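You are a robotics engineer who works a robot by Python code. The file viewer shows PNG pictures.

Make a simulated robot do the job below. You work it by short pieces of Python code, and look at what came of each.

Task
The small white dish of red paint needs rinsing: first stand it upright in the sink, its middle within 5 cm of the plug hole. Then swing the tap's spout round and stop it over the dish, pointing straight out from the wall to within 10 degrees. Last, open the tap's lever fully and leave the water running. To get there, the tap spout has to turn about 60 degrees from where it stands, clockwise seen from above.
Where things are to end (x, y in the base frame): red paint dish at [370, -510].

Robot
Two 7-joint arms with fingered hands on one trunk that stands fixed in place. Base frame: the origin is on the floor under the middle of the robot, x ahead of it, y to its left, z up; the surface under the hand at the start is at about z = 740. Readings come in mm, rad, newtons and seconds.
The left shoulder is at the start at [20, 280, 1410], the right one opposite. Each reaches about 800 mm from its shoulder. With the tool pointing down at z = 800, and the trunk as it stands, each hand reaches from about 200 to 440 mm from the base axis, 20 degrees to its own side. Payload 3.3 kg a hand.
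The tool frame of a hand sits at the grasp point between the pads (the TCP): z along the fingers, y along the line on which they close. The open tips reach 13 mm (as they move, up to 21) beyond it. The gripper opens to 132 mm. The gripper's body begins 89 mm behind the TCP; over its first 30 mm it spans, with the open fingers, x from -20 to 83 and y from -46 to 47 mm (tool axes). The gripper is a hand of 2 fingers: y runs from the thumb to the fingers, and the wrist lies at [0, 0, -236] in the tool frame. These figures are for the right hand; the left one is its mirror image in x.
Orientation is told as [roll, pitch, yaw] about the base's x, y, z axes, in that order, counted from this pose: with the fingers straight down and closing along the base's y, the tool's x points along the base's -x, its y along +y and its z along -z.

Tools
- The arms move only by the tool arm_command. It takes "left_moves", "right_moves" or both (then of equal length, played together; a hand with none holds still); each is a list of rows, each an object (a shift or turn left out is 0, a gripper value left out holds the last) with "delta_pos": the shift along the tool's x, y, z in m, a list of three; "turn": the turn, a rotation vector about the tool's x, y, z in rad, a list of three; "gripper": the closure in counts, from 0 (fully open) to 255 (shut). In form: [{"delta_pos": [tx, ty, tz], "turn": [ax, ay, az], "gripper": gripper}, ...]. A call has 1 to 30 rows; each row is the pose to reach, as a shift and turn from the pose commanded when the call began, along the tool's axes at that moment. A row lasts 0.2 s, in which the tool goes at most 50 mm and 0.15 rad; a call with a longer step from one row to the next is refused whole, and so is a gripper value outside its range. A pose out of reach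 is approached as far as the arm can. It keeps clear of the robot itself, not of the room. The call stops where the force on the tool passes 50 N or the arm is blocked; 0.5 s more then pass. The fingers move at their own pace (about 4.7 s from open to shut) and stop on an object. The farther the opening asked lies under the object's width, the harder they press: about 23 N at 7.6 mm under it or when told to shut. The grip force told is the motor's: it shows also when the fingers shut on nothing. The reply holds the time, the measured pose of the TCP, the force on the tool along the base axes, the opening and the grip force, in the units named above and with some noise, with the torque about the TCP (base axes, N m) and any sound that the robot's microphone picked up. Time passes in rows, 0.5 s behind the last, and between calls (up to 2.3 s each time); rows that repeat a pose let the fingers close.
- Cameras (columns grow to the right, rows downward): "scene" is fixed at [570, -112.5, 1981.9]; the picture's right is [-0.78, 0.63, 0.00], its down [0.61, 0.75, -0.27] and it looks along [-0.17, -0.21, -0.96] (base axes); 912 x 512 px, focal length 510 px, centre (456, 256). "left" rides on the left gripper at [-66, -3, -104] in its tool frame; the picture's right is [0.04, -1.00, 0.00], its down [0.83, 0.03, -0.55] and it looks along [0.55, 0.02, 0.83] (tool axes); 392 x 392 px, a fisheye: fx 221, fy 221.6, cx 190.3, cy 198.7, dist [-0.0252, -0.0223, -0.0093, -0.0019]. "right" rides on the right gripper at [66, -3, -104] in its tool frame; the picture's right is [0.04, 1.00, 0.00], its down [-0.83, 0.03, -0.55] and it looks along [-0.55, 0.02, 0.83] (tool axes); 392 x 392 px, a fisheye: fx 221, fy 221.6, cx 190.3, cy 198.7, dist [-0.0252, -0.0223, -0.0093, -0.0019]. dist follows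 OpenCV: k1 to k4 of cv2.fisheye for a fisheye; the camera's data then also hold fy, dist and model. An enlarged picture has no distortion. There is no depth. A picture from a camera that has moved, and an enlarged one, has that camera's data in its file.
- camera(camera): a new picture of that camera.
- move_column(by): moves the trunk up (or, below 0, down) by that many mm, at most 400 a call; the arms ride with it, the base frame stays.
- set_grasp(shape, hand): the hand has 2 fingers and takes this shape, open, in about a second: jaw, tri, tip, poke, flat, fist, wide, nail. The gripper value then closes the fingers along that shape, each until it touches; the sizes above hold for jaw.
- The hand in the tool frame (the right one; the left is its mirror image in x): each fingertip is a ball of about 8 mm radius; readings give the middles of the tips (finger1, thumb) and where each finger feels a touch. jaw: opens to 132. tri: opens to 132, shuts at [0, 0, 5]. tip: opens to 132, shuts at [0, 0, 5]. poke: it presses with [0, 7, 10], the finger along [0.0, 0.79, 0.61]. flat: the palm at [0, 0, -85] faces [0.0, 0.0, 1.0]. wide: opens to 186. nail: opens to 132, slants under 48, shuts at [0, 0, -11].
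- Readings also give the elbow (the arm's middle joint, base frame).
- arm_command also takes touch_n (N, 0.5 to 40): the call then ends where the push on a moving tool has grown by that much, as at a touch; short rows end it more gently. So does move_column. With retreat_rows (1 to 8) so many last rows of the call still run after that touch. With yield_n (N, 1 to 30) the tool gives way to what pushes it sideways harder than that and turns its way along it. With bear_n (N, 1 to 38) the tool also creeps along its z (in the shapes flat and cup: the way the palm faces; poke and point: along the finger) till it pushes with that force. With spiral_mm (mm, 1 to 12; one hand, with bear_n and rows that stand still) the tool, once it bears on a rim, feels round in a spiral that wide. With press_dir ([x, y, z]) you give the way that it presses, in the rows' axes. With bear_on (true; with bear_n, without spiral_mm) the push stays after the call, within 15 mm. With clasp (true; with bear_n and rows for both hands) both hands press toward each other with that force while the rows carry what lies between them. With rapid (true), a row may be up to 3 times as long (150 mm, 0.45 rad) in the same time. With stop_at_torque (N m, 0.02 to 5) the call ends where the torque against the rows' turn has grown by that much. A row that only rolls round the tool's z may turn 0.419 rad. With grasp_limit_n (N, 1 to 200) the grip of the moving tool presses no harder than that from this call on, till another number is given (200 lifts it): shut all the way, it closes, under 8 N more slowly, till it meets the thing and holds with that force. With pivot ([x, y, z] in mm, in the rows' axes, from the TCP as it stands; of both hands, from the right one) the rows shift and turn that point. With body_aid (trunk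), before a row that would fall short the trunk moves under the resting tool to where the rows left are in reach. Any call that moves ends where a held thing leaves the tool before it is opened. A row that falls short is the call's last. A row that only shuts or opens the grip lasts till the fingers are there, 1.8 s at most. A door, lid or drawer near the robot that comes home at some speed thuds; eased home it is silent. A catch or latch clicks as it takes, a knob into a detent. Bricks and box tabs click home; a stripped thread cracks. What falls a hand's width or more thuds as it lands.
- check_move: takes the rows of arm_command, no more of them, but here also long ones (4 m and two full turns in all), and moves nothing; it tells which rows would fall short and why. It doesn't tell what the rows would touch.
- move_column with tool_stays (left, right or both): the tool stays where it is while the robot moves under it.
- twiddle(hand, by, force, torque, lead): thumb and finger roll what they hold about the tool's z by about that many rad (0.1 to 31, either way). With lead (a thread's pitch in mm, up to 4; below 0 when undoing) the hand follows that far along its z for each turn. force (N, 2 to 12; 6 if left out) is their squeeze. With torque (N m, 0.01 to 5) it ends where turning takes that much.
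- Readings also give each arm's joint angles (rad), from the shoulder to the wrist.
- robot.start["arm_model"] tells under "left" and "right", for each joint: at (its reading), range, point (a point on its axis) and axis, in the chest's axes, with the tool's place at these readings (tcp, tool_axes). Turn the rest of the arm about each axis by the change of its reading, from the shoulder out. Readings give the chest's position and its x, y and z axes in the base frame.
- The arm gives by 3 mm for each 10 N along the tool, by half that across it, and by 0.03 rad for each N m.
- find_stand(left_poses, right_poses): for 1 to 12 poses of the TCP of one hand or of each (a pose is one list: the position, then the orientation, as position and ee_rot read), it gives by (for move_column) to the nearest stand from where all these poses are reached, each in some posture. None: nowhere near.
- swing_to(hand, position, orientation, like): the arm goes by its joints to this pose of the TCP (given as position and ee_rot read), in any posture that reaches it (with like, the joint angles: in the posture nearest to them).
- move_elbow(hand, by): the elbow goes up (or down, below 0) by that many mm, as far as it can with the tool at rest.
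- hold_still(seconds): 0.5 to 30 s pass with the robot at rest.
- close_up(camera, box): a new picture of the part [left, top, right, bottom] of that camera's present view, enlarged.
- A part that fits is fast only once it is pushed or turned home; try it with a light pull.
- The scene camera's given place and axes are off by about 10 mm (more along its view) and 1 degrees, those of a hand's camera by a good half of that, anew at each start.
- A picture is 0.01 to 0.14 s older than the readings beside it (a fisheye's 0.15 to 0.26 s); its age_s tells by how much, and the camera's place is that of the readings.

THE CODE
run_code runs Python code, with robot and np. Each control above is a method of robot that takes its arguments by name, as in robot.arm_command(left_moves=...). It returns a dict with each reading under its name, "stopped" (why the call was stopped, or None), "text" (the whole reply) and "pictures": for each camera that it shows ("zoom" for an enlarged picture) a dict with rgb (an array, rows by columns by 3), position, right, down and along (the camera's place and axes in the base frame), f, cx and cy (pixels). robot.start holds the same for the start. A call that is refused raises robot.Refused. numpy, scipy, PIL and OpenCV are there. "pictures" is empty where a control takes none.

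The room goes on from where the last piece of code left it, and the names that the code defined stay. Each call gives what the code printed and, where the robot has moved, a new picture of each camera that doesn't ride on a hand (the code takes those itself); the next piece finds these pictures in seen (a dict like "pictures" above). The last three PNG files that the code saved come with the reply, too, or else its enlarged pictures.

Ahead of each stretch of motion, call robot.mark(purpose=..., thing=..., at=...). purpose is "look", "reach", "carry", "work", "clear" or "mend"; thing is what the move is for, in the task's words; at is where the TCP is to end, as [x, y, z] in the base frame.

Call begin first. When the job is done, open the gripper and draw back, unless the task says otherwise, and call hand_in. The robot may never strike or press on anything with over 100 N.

Request:
begin()

```text
The code runs in /workdir/runs/start0.
clock: 0.0
left_position: [347.1, -11.9, 1309.4]
left_ee_rot: [0.002, 0.002, 0.001]
left_contact_force: [0.3, -0.9, -0.9]
left_moment: [-0.01, 0.02, -0.02]
left_width: 131.8
left_finger_force: 0.0
left_shape: jaw
left_fingertips: [[-0.1, 74.3, 4.7], [0.1, -74.6, 4.9]]
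left_joint angles: [2.611, -0.297, -2.269, 1.433, -0.515, 1.091, -1.148]
left_elbow: [174.2, 175.0, 1635.5]
right_position: [319.8, -421.4, 1265.8]
right_ee_rot: [0.002, 0.003, 0.001]
right_contact_force: [-0.6, 0.3, -0.2]
right_moment: [-0.02, 0.02, 0.0]
right_width: 131.8
right_finger_force: 0.1
right_shape: jaw
right_fingertips: [[-1.3, 73.9, 4.8], [0.2, -75.1, 4.8]]
right_joint angles: [-0.298, 2.375, 0.347, 1.993, -1.143, 0.651, 0.838]
right_elbow: [106.7, -475.8, 1609.9]
trunk travel left (down, up): [-691.0, 70.0]
chest position: [4.4, -2.2, 1410.1]
chest axes: [[1.0, 0.0004, -0.0036], [-0.0004, 1.0, 0.0021], [0.0036, -0.0021, 1.0]]
at 0 s; pictures: scene
```

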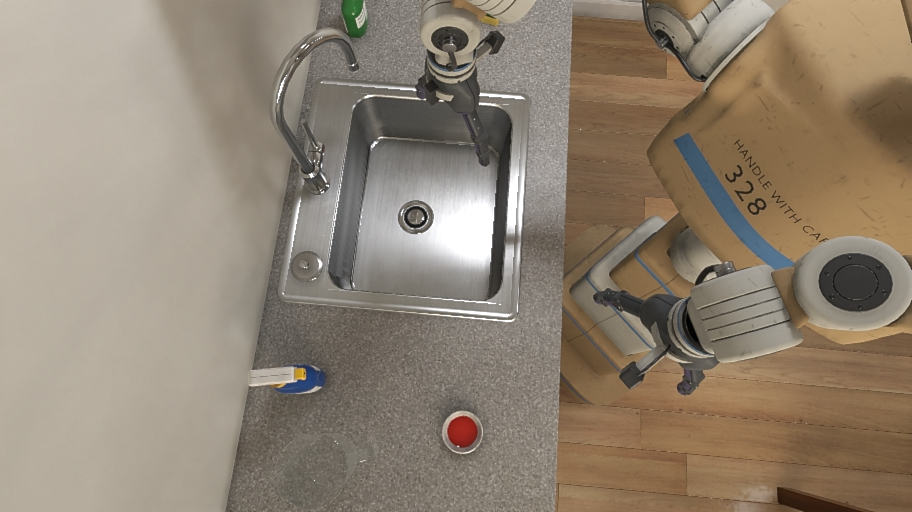

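```python
from PIL import Image
import cv2, json
print(robot.start.keys())
for k,v in robot.start.items():
    if k not in ('pictures',): print(k, v)
p=robot.start['pictures']['scene']
print({k:v for k,v in p.items() if k!='rgb'})
def save(p,name,s=1):
    im=Image.fromarray(np.asarray(p['rgb']).astype(np.uint8))
    if s!=1: im=im.resize((int(im.width*s),int(im.height*s)),Image.LANCZOS)
    im.save(name)
S0=p
save(p,'scene0.png',2)
L0=robot.camera(camera='left')['pictures']['left']; save(L0,'l0.png',2)
R0=robot.camera(camera='right')['pictures']['right']; save(R0,'r0.png',2)
print({k:v for k,v in L0.items() if k!='rgb'})
print({k:v for k,v in R0.items() if k!='rgb'})
```

```text
dict_keys(['stopped', 'text', 'clock', 'left_position', 'left_ee_rot', 'left_contact_force', 'left_moment', 'left_width', 'left_finger_force', 'left_shape', 'left_fingertips', 'left_joint angles', 'left_elbow', 'right_position', 'right_ee_rot', 'right_contact_force', 'right_moment', 'right_width', 'right_finger_force', 'right_shape', 'right_fingertips', 'right_joint angles', 'right_elbow', 'trunk travel left (down, up)', 'chest position', 'chest axes', 'pictures', 'arm_model'])
stopped None
text clock: 0.0
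left_position: [347.1, -11.9, 1309.4]
left_ee_rot: [0.002, 0.002, 0.001]
left_contact_force: [0.3, -0.9, -0.9]
left_moment: [-0.01, 0.02, -0.02]
left_width: 131.8
left_finger_force: 0.0
left_shape: jaw
left_fingertips: [[-0.1, 74.3, 4.7], [0.1, -74.6, 4.9]]
left_joint angles: [2.611, -0.297, -2.269, 1.433, -0.515, 1.091, -1.148]
left_elbow: [174.2, 175.0, 1635.5]
right_position: [319.8, -421.4, 1265.8]
right_ee_rot: [0.002, 0.003, 0.001]
right_contact_force: [-0.6, 0.3, -0.2]
right_moment: [-0.02, 0.02, 0.0]
right_width: 131.8
right_finger_force: 0.1
right_shape: jaw
right_fingertips: [[-1.3, 73.9, 4.8], [0.2, -75.1, 4.8]]
right_joint angles: [-0.298, 2.375, 0.347, 1.993, -1.143, 0.651, 0.838]
right_elbow: [106.7, -475.8, 1609.9]
trunk travel left (down, up): [-691.0, 70.0]
chest position: [4.4, -2.2, 1410.1]
chest axes: [[1.0, 0.0004, -0.0036], [-0.0004, 1.0, 0.0021], [0.0036, -0.0021, 1.0]]
clock 0.0
left_position [347.1, -11.9, 1309.4]
left_ee_rot [0.002, 0.002, 0.001]
left_contact_force [0.3, -0.9, -0.9]
left_moment [-0.01, 0.02, -0.02]
left_width 131.8
left_finger_force 0.0
left_shape jaw
left_fingertips [[-0.1, 74.3, 4.7], [0.1, -74.6, 4.9]]
left_joint angles [2.611, -0.297, -2.269, 1.433, -0.515, 1.091, -1.148]
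left_elbow [174.2, 175.0, 1635.5]
right_position [319.8, -421.4, 1265.8]
right_ee_rot [0.002, 0.003, 0.001]
right_contact_force [-0.6, 0.3, -0.2]
right_moment [-0.02, 0.02, 0.0]
right_width 131.8
right_finger_force 0.1
right_shape jaw
right_fingertips [[-1.3, 73.9, 4.8], [0.2, -75.1, 4.8]]
right_joint angles [-0.298, 2.375, 0.347, 1.993, -1.143, 0.651, 0.838]
right_elbow [106.7, -475.8, 1609.9]
trunk travel left (down, up) [-691.0, 70.0]
chest position [4.4, -2.2, 1410.1]
chest axes [[1.0, 0.0004, -0.0036], [-0.0004, 1.0, 0.0021], [0.0036, -0.0021, 1.0]]
arm_model {'left': {'at': [2.61049, -0.29653, -2.26858, 1.43274, -0.51505, 1.09048, -1.14808], 'range': [[-1.15192, 2.96706], [-0.40143, 2.56563], [-2.56563, 2.56563], [0.03491, 2.51327], [-1.46608, 1.46608], [-2.00713, 2.00713], [-3.00197, 3.00197]], 'point': [[16.0, 217.2, 0.5], [16.0, 283.2, 0.3], [58.1, 257.9, 72.6], [168.9, 177.9, 226.5], [280.5, 20.8, 173.0], [338.0, -5.1, 140.7], [338.3, -5.3, 85.7]], 'axis': [[0.0, -1.0, 0.0021], [-0.8637, 0.0011, 0.5041], [-0.4821, 0.2904, -0.8266], [0.7564, 0.614, -0.2255], [-0.4167, 0.1866, -0.8897], [0.41, 0.9121, -0.0007], [-0.0054, 0.0032, 1.0]], 'slides': [False, False, False, False, False, False, False], 'tcp': [339.2, -5.8, -95.6], 'tool_axes': [[-1.0, -0.0003, -0.0054], [-0.0003, 1.0, -0.0032], [0.0054, -0.0032, -1.0]]}, 'right': {'at': [-0.29775, 2.37504, 0.3475, 1.99352, -1.14337, 0.65048, 0.83758], 'range': [[-1.15192, 2.96706], [-0.40143, 2.56563], [-2.56563, 2.56563], [0.03491, 2.51327], [-1.46608, 1.46608], [-2.00713, 2.00713], [-3.00197, 3.00197]], 'point': [[16.0, -211.1, 1.4], [16.0, -277.2, 1.5], [34.3, -337.7, 61.9], [104.4, -471.8, 201.3], [278.9, -386.3, 153.9], [311.1, -415.2, 97.8], [311.4, -415.3, 42.8]], 'axis': [[0.0, -1.0, 0.0021], [-0.9568, 0.0006, 0.2906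], [0.2093, -0.6921, 0.6907], [-0.1363, 0.6788, 0.7215], [0.5881, -0.5307, 0.6104], [0.669, 0.7433, 0.0016], [0.0056, -0.0029, -1.0]], 'slides': [False, False, False, False, False, False, False], 'tcp': [312.4, -415.8, -138.5], 'tool_axes': [[-1.0, -0.0004, -0.0056], [-0.0004, 1.0, -0.0029], [0.0056, -0.0029, -1.0]]}}
{'position': array([ 570. , -112.5, 1981.9]), 'right': array([-0.776 ,  0.6308,  0.    ]), 'down': array([ 0.6069,  0.7466, -0.2724]), 'along': array([-0.1718, -0.2114, -0.9622]), 'f': 509.7, 'cx': 456.0, 'cy': 256.0, 'age_s': 0.034}
{'position': array([ 412.5,  -14.7, 1415.8]), 'right': array([-0.0398, -0.9992, -0.    ]), 'down': array([-0.8329,  0.0331,  0.5524]), 'along': array([-0.552 ,  0.022 , -0.8336]), 'f': 221.0, 'cx': 190.3, 'cy': 198.7, 'fy': 221.6, 'dist': array([-0.0252, -0.0223, -0.0093, -0.0019]), 'model': 'fisheye', 'age_s': 0.197}
{'position': array([ 253.5, -424.2, 1369.7]), 'right': array([-0.0408,  0.9991,  0.0018]), 'down': array([0.8325, 0.033 , 0.553 ]), 'along': array([ 0.5526,  0.0242, -0.8331]), 'f': 221.0, 'cx': 190.3, 'cy': 198.7, 'fy': 221.6, 'dist': array([-0.0252, -0.0223, -0.0093, -0.0019]), 'model': 'fisheye', 'age_s': 0.209}
at 0 s; pictures: scene0.png, l0.png, r0.png
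```

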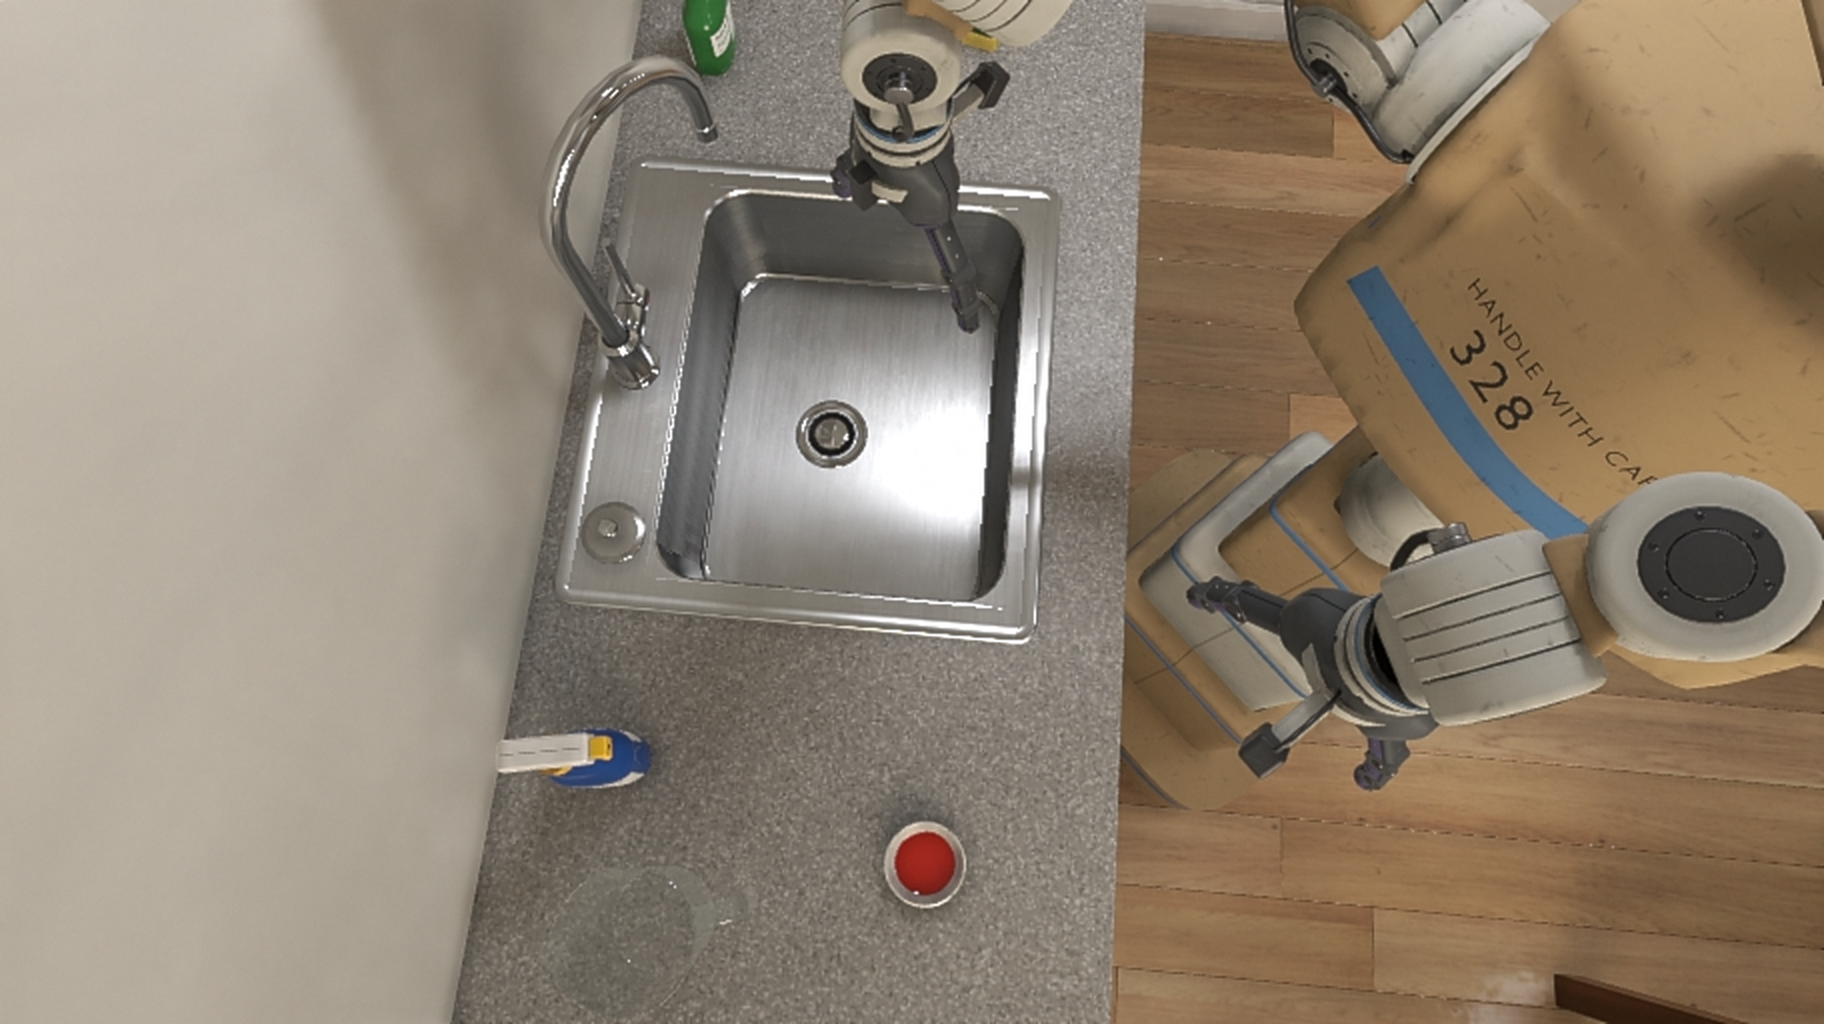

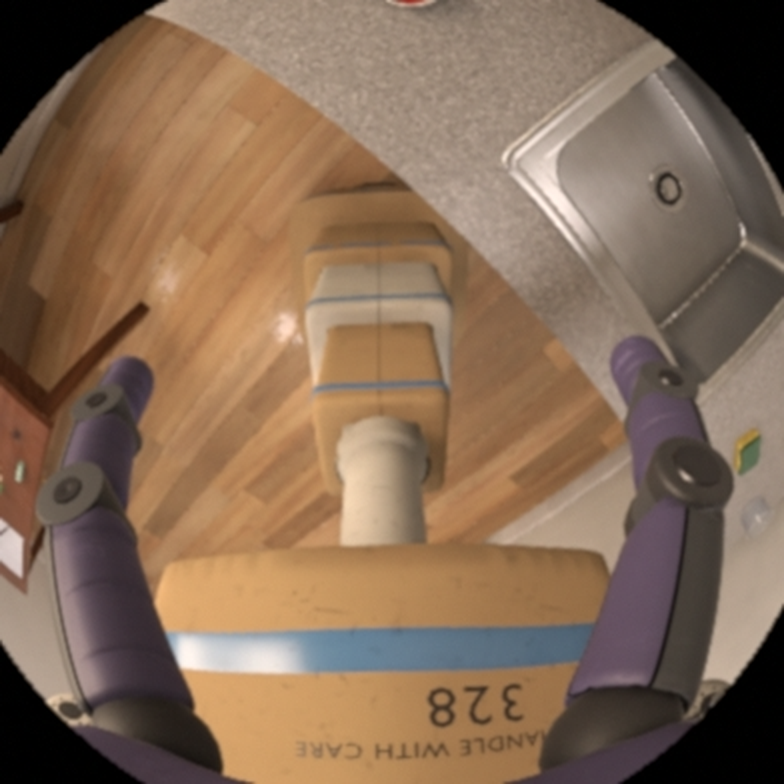

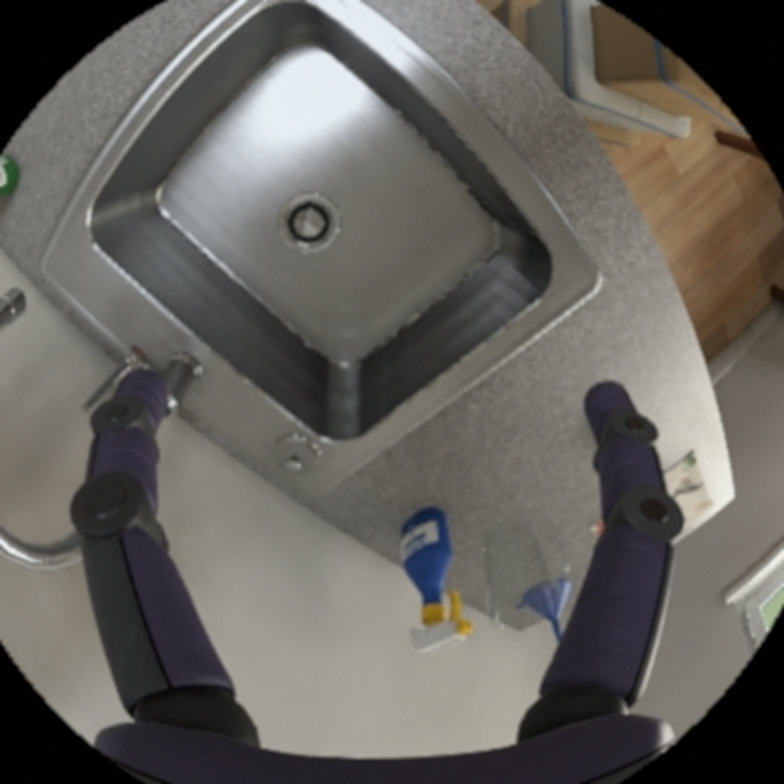

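```python
def cu(cam,box,name):
    r=robot.close_up(camera=cam,box=box)
    p=r['pictures']['zoom']; save(p,name); return p
Zt=cu('scene',[240,10,440,210],'zt.png')
Zd=cu('scene',[420,390,504,474],'zd.png')
Zl=cu('scene',[275,110,360,200],'zl.png')
print({k:v for k,v in Zt.items() if k!='rgb'},Zt['rgb'].shape)
```

```text
{'position': array([ 570. , -112.5, 1981.9]), 'right': array([-0.776 ,  0.6308,  0.    ]), 'down': array([ 0.6069,  0.7466, -0.2724]), 'along': array([-0.1718, -0.2114, -0.9622]), 'f': 1304.8, 'cx': 753.0, 'cy': 629.8, 'age_s': 0.034} (512, 912, 3)
at 0 s; pictures: zt.png, zd.png, zl.png
```

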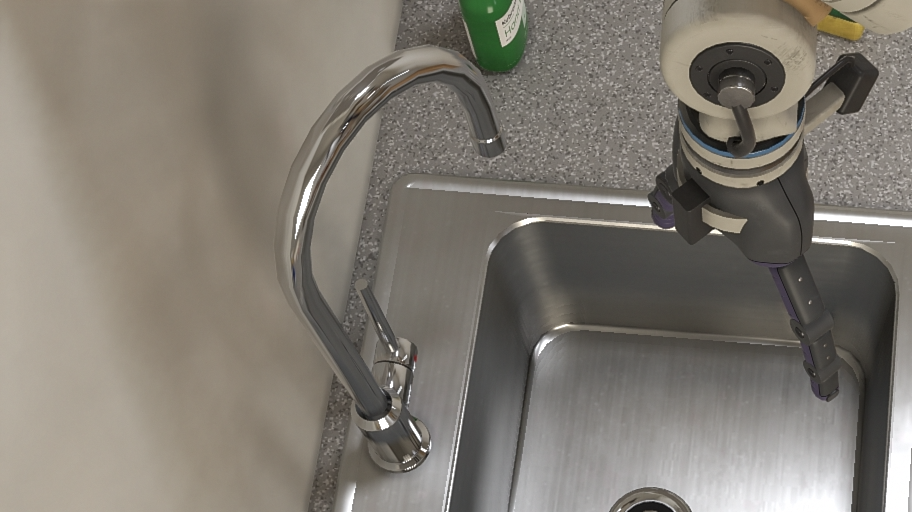

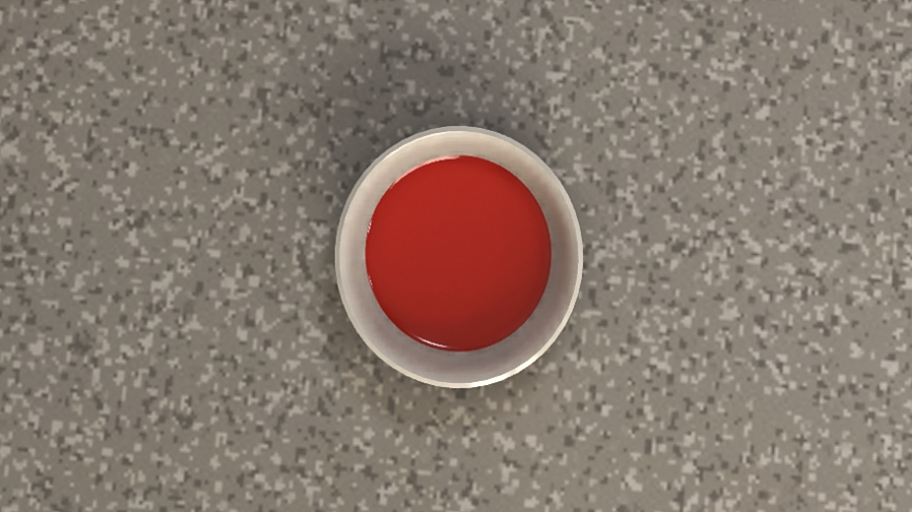

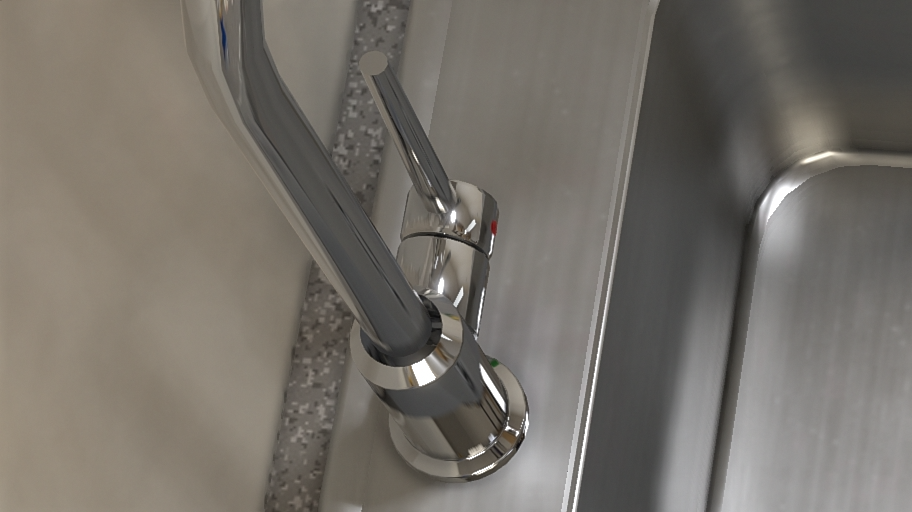

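```python
Zr1=cu('right',[0,120,130,300],'zr1.png')
Zr2=cu('right',[20,0,310,250],'zr2.png')
Zl1=cu('left',[160,0,392,200],'zl1.png')
for z in (Zr1,Zr2,Zl1): print({k:v for k,v in z.items() if k!='rgb'},z['rgb'].shape)
```

```text
{'position': array([ 253.5, -424.2, 1369.7]), 'right': array([-0.0408,  0.9991,  0.0018]), 'down': array([0.8325, 0.033 , 0.553 ]), 'along': array([ 0.5526,  0.0242, -0.8331]), 'f': 281.9, 'cx': 451.5, 'cy': 162.4, 'age_s': 0.209} (392, 392, 3)
{'position': array([ 253.5, -424.2, 1369.7]), 'right': array([-0.0408,  0.9991,  0.0018]), 'down': array([0.8325, 0.033 , 0.553 ]), 'along': array([ 0.5526,  0.0242, -0.8331]), 'f': 91.4, 'cx': 195.8, 'cy': 195.8, 'age_s': 0.209} (392, 392, 3)
{'position': array([ 412.5,  -14.7, 1415.8]), 'right': array([-0.0398, -0.9992, -0.    ]), 'down': array([-0.8329,  0.0331,  0.5524]), 'along': array([-0.552 ,  0.022 , -0.8336]), 'f': 166.3, 'cx': 35.2, 'cy': 356.4, 'age_s': 0.197} (392, 392, 3)
at 0 s; pictures: zr1.png, zr2.png, zl1.png
```

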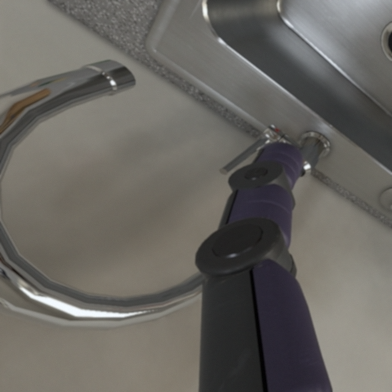

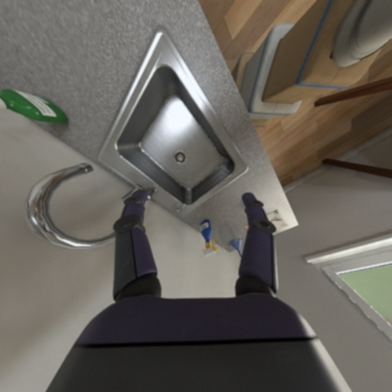

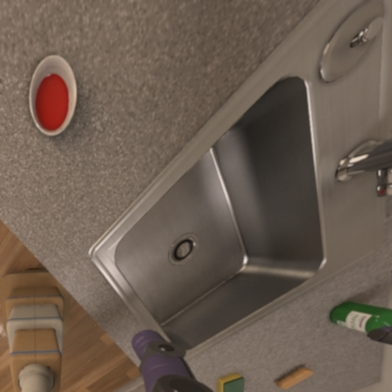

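```python
from scipy.spatial.transform import Rotation as Rot
np.set_printoptions(precision=3,suppress=True,linewidth=160)
def ray(p,u,v):
    if p.get('model')=='fisheye':
        K=np.array([[p['f'],0,p['cx']],[0,p['fy'],p['cy']],[0,0,1.]])
        x,y=cv2.fisheye.undistortPoints(np.array([[[u,v]]],float),K,np.array(p['dist'],float))[0,0]
    else:
        x=(u-p['cx'])/p['f']; y=(v-p['cy'])/p.get('fy',p['f'])
    d=np.array(p['right'])*x+np.array(p['down'])*y+np.array(p['along'])
    return np.array(p['position'],float),d/np.linalg.norm(d)
def proj(p,X):
    X=np.atleast_2d(X)-np.array(p['position'])
    c=np.stack([X@p['right'],X@p['down'],X@p['along']],1)
    if p.get('model')=='fisheye':
        r=np.hypot(c[:,0],c[:,1]); th=np.arctan2(r,c[:,2]); k=p['dist']
        td=th*(1+k[0]*th**2+k[1]*th**4+k[2]*th**6+k[3]*th**8)
        return np.stack([p['cx']+p['f']*td*c[:,0]/r,p['cy']+p['fy']*td*c[:,1]/r],1)
    return np.stack([p['cx']+p['f']*c[:,0]/c[:,2],p['cy']+p['f']*c[:,1]/c[:,2]],1)
def onz(p,u,v,z):
    o,d=ray(p,u,v); return o+d*(z-o[2])/d[2]
def tri(*obs):
    A=np.zeros((3,3));b=np.zeros(3);rs=[]
    for p,u,v in obs:
        o,d=ray(p,u,v);M=np.eye(3)-np.outer(d,d);A+=M;b+=M@o;rs.append((o,M))
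    X=np.linalg.solve(A,b)
    return X,[round(float(np.linalg.norm(M@(X-o))),1) for o,M in rs]
print('drain',tri((S0,415.5,217),(L0,334,94),(R0,154.5,111)))
print('drain SR',tri((S0,415.5,217),(R0,154.5,111)))
print('drain LR',tri((L0,334,94),(R0,154.5,111)))
print('corner front-left',tri((S0,516,321),(L0,251,78),(R0,302,139)))
print('corner back right',tri((Zt,398,177),(Zr1,145,48)))
print('tap base',tri((Zt,400,443),(Zr1,315,145),(Zl1,355,162)))
print('nozzle',tri((Zt,491,150),(Zr1,128,78)))
print('lever tip',tri((Zl,373,63),(Zr1,223,171)))
print('dish',tri((Zd,459,257),(Zl1,52,96)))
def cus(cam,box,name,s=2.5):
    r=robot.close_up(camera=cam,box=box)
    p=r['pictures']['zoom']; save(p,name,s); return p
Zr3=cus('right',[35,160,110,220],'zr3.png')
Zl2=cus('left',[180,0,235,15],'zl2.png')
Zl3=cus('left',[370,10,392,50],'zl3.png')
```

```text
drain (array([ 374.032, -523.247,  741.502]), [13.0, 10.7, 3.1])
drain SR (array([ 368.871, -516.946,  779.465]), [2.7, 2.7])
drain LR (array([ 379.923, -523.307,  729.035]), [2.8, 2.8])
corner front-left (array([ 382.24 , -153.994,  911.887]), [11.9, 15.4, 4.0])
corner back right (array([ 362.935, -894.882,  914.514]), [6.7, 6.7])
tap base (array([ 521.345, -665.13 ,  923.731]), [9.8, 3.4, 7.4])
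nozzle (array([ 337.272, -712.632, 1124.638]), [8.3, 8.3])
lever tip (array([ 471.41 , -711.522, 1079.489]), [6.7, 6.7])
dish (array([598.513, -54.307, 988.34 ]), [7.1, 7.1])
Traceback (most recent call last):
  File "code4", line 42, in <module>
    Zl3=cus('left',[370,10,392,50],'zl3.png')
  File "code4", line 38, in cus
    r=robot.close_up(camera=cam,box=box)
Refused: the op, or a key or number that it needs
at 0 s; pictures: zr3.png, zl2.png
```

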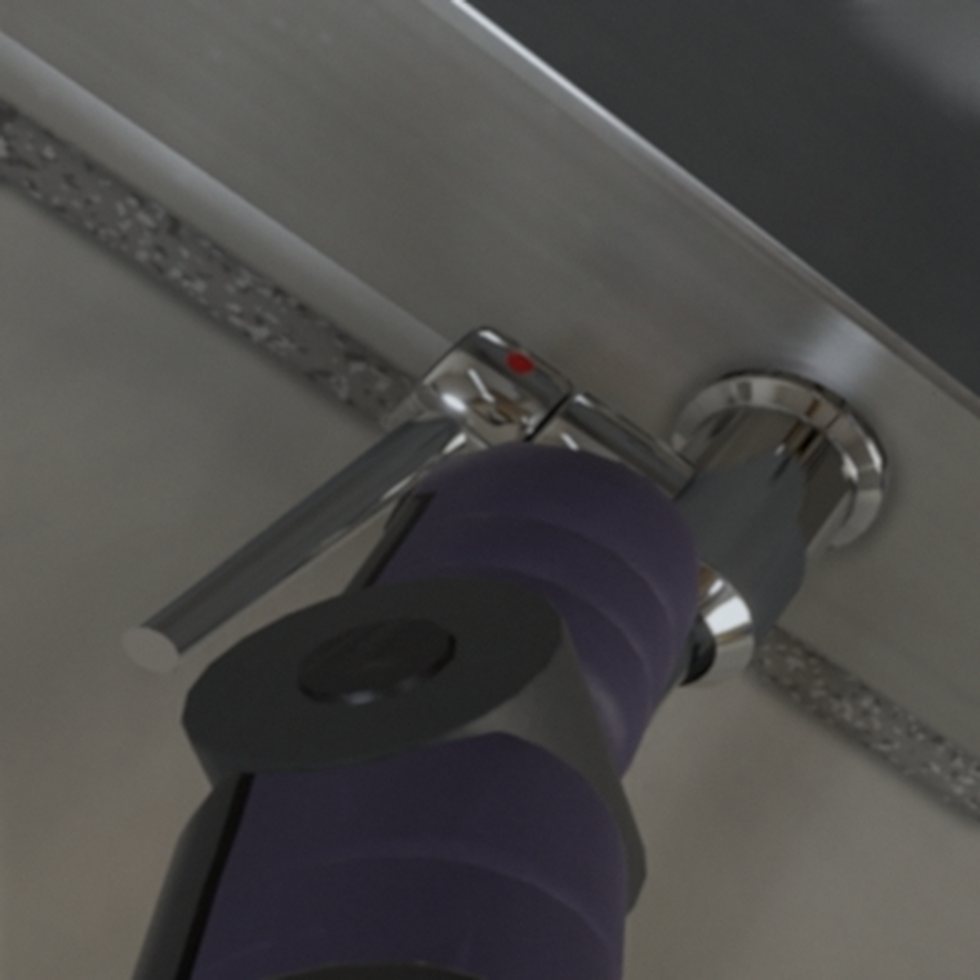

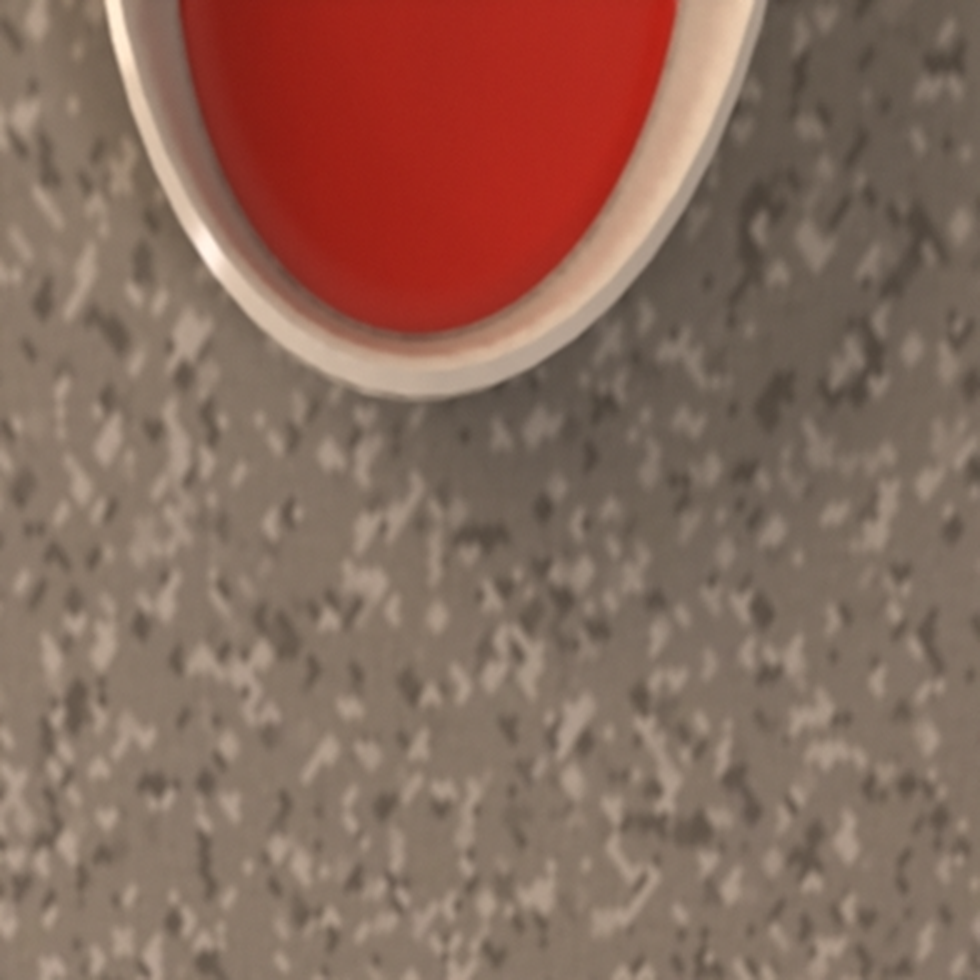

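```python
def cu0(cam,box):
    return robot.close_up(camera=cam,box=box)['pictures']['zoom']
SZ=[cu0('scene',b) for b in ([230,320,572,512],[230,160,572,352],[240,0,582,192])]
LZ=[cu0('left',b) for b in ([130,5,230,105],[210,15,300,105],[230,90,330,190])]
RZ=[cu0('right',b) for b in ([210,130,330,250],[230,30,330,130],[10,30,100,120],[150,190,250,290])]
X0,Y0,W,H=0,-1000,1000,1200
def ortho(p,z,X0=X0,Y0=Y0,W=W,H=H,s=1.0):
    xs,ys=np.meshgrid(X0+np.arange(W)*s,Y0+np.arange(H)*s)
    P=np.stack([xs.ravel(),ys.ravel(),np.full(xs.size,z)],1)
    uv=proj(p,P).astype(np.float32)
    front=((P-p['position'])@p['along'])>0
    uv[~front]=-10
    im=cv2.remap(np.asarray(p['rgb']).astype(np.uint8),uv[:,0].reshape(H,W),uv[:,1].reshape(H,W),cv2.INTER_LINEAR)
    h,w=p['rgb'].shape[:2]
    m=((uv[:,0]>1)&(uv[:,0]<w-2)&(uv[:,1]>1)&(uv[:,1]<h-2)).reshape(H,W)
    return im,m
def mosaic(ps,z):
    out=np.zeros((H,W,3),np.uint8);M=np.zeros((H,W),bool)
    for p in ps:
        im,m=ortho(p,z);out[m&~M]=im[m&~M];M|=m
    return out,M
oS,mS=mosaic(SZ,915);oL,mL=mosaic(LZ,915);oR,mR=mosaic(RZ,915)
Image.fromarray(np.hstack([oS,oL,oR])[::-1]).resize((1800,720)).save('o.png')
Zdr=cu('scene',[380,185,450,250],'zdr.png')
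```

```text
at 0 s; pictures: o.png, zdr.png
```

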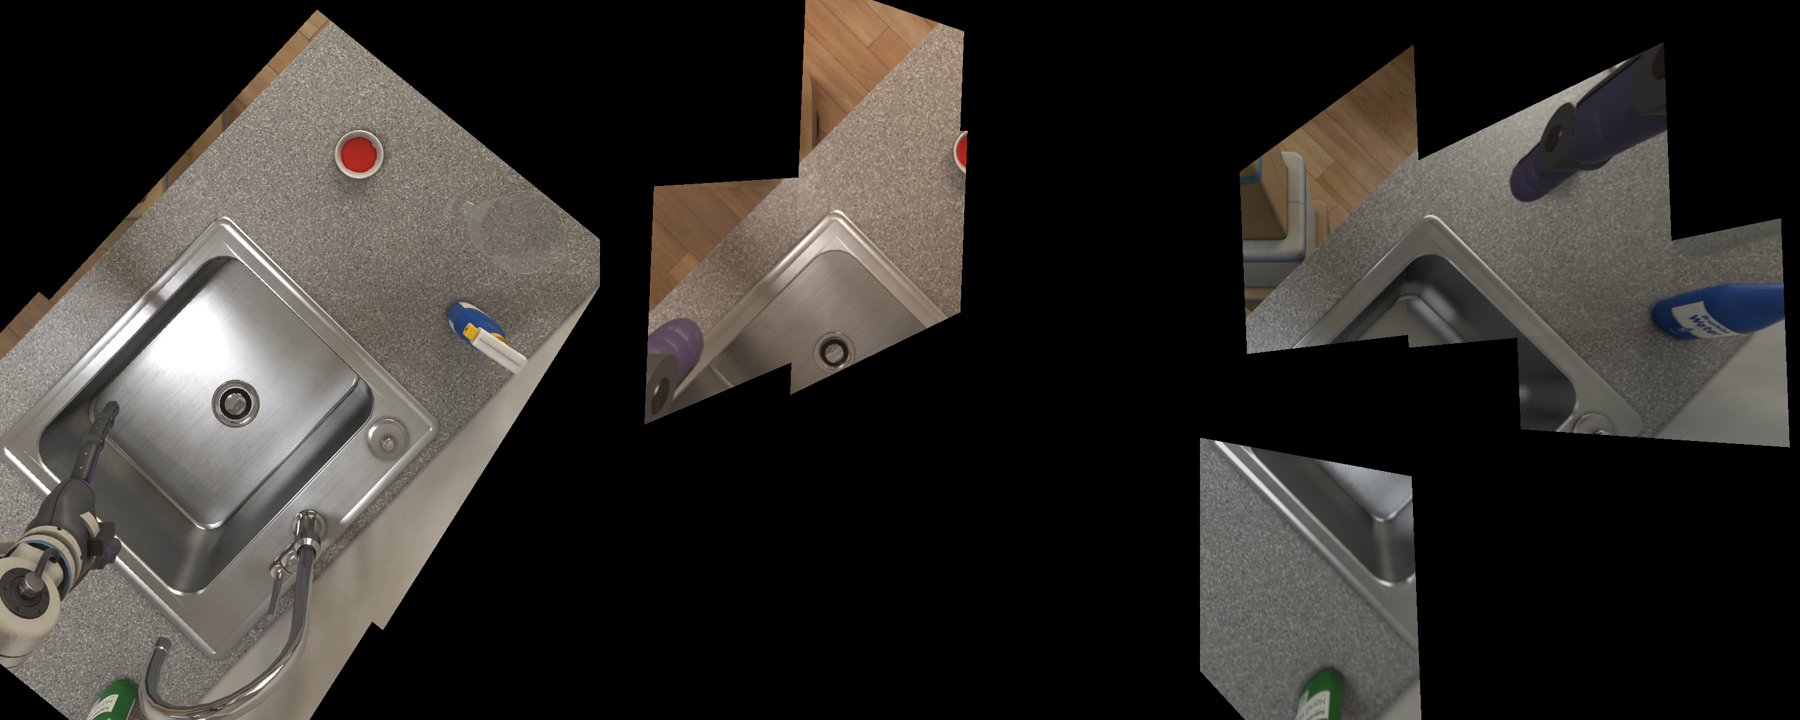

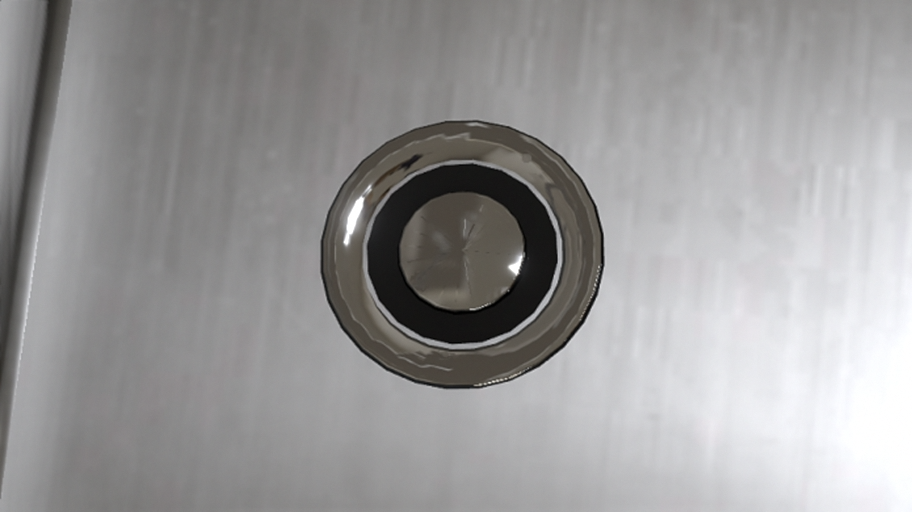

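```python
from scipy.optimize import least_squares
def hp(im):
    g=cv2.cvtColor(im,cv2.COLOR_RGB2GRAY).astype(np.float32)
    return cv2.GaussianBlur(g,(0,0),1.0)-cv2.GaussianBlur(g,(0,0),5)
def match(pa,pb,z,T=24,Sr=35,step=30,thr=0.5):
    a,ma=ortho(pa,z);b,mb=ortho(pb,z);a=hp(a);b=hp(b);out=[]
    for y in range(T+Sr,H-T-Sr,step):
        for x in range(T+Sr,W-T-Sr,step):
            if not mb[y-T:y+T+1,x-T:x+T+1].all() or not ma[y-T:y+T+1,x-T:x+T+1].all(): continue
            t=b[y-T:y+T+1,x-T:x+T+1]
            r=cv2.matchTemplate(a[y-T-Sr:y+T+Sr+1,x-T-Sr:x+T+Sr+1],t,cv2.TM_CCOEFF_NORMED)
            _,mx,_,(i,j)=cv2.minMaxLoc(r)
            r2=r.copy();r2[max(0,j-5):j+6,max(0,i-5):i+6]=-1
            if mx>thr and r2.max()<0.6*mx and 0<i<2*Sr and 0<j<2*Sr:
                di=0.5*(r[j,i-1]-r[j,i+1])/(r[j,i-1]-2*mx+r[j,i+1]);dj=0.5*(r[j-1,i]-r[j+1,i])/(r[j-1,i]-2*mx+r[j+1,i])
                Pa=np.array([X0+x+i+di-Sr,Y0+y+j+dj-Sr,z]);Pb=np.array([X0+x,Y0+y,z])
                out.append((proj(pa,Pa)[0],proj(pb,Pb)[0],Pa,Pb,mx))
    return out
M=[]
for cam,ZZ in (('L',LZ),('R',RZ)):
    for pb in ZZ:
        for pa in SZ:
            m=match(pa,pb,915)
            if m: print(cam,len(m),np.mean([q[3] for q in m],0),np.mean([q[2]-q[3] for q in m],0),np.std([q[2]-q[3] for q in m],0))
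            M+=[('S',pa,q[0],cam,pb,q[1]) for q in m]
print(len(M))
Zh1=cu('scene',[580,260,740,410],'zh1.png')
Zh2=cu('scene',[400,50,520,180],'zh2.png')
def RofE(e): return Rot.from_euler('xyz',e).as_matrix()@np.diag([-1.,1,-1])
st=robot.start
for h,Z,n in (('left',Zh1,'zh1.png'),('right',Zh2,'zh2.png')):
    R=RofE(st[h+'_ee_rot']);P=np.array(st[h+'_position'])+np.array(st[h+'_fingertips'])@R.T
    uv=proj(Z,P);print(h,uv)
    im=np.array(Z['rgb']).astype(np.uint8).copy()
    for q,X in zip(uv,P): cv2.circle(im,tuple(int(round(a)) for a in q),int(8*Z['f']/((X-Z['position'])@Z['along'])),(0,255,0),1)
    Image.fromarray(im).resize((1824,1024),Image.LANCZOS).save(n)
```

```text
L 41 [487.78  -30.024 915.   ] [-22.613  -9.185   0.   ] [0.991 0.705 0.   ]
L 1 [ 359. -131.  915.] [-21.291 -10.87    0.   ] [0. 0. 0.]
L 37 [ 493.595 -121.27   915.   ] [-21.408  -8.755   0.   ] [0.798 1.016 0.   ]
L 3 [ 439. -211.  915.] [-19.862  -9.658   0.   ] [1.033 1.689 0.   ]
L 20 [ 236.  -225.5  915. ] [-20.982 -13.386   0.   ] [0.203 1.524 0.   ]
R 68 [ 615.765 -186.588  915.   ] [-6.938 -0.569  0.   ] [2.353 2.149 0.   ]
R 3 [ 519. -271.  915.] [-8.274 -3.572  0.   ] [1.313 1.212 0.   ]
R 19 [ 239.    -222.579  915.   ] [-15.811  -7.004   0.   ] [1.175 3.324 0.   ]
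R 32 [ 178.062 -862.25   915.   ] [-10.415 -19.424   0.   ] [2.06  2.712 0.   ]
R 35 [ 756.714 -303.286  915.   ] [-4.465 -2.117  0.   ] [1.416 2.24  0.   ]
R 14 [ 695.429 -411.714  915.   ] [-5.705 -5.453  0.   ] [0.886 0.504 0.   ]
273
left [[514.736 465.372]
 [240.944 160.813]]
right [[555.09  478.711]
 [322.507 216.906]]
at 0 s; pictures: zh1.png, zh2.png
```

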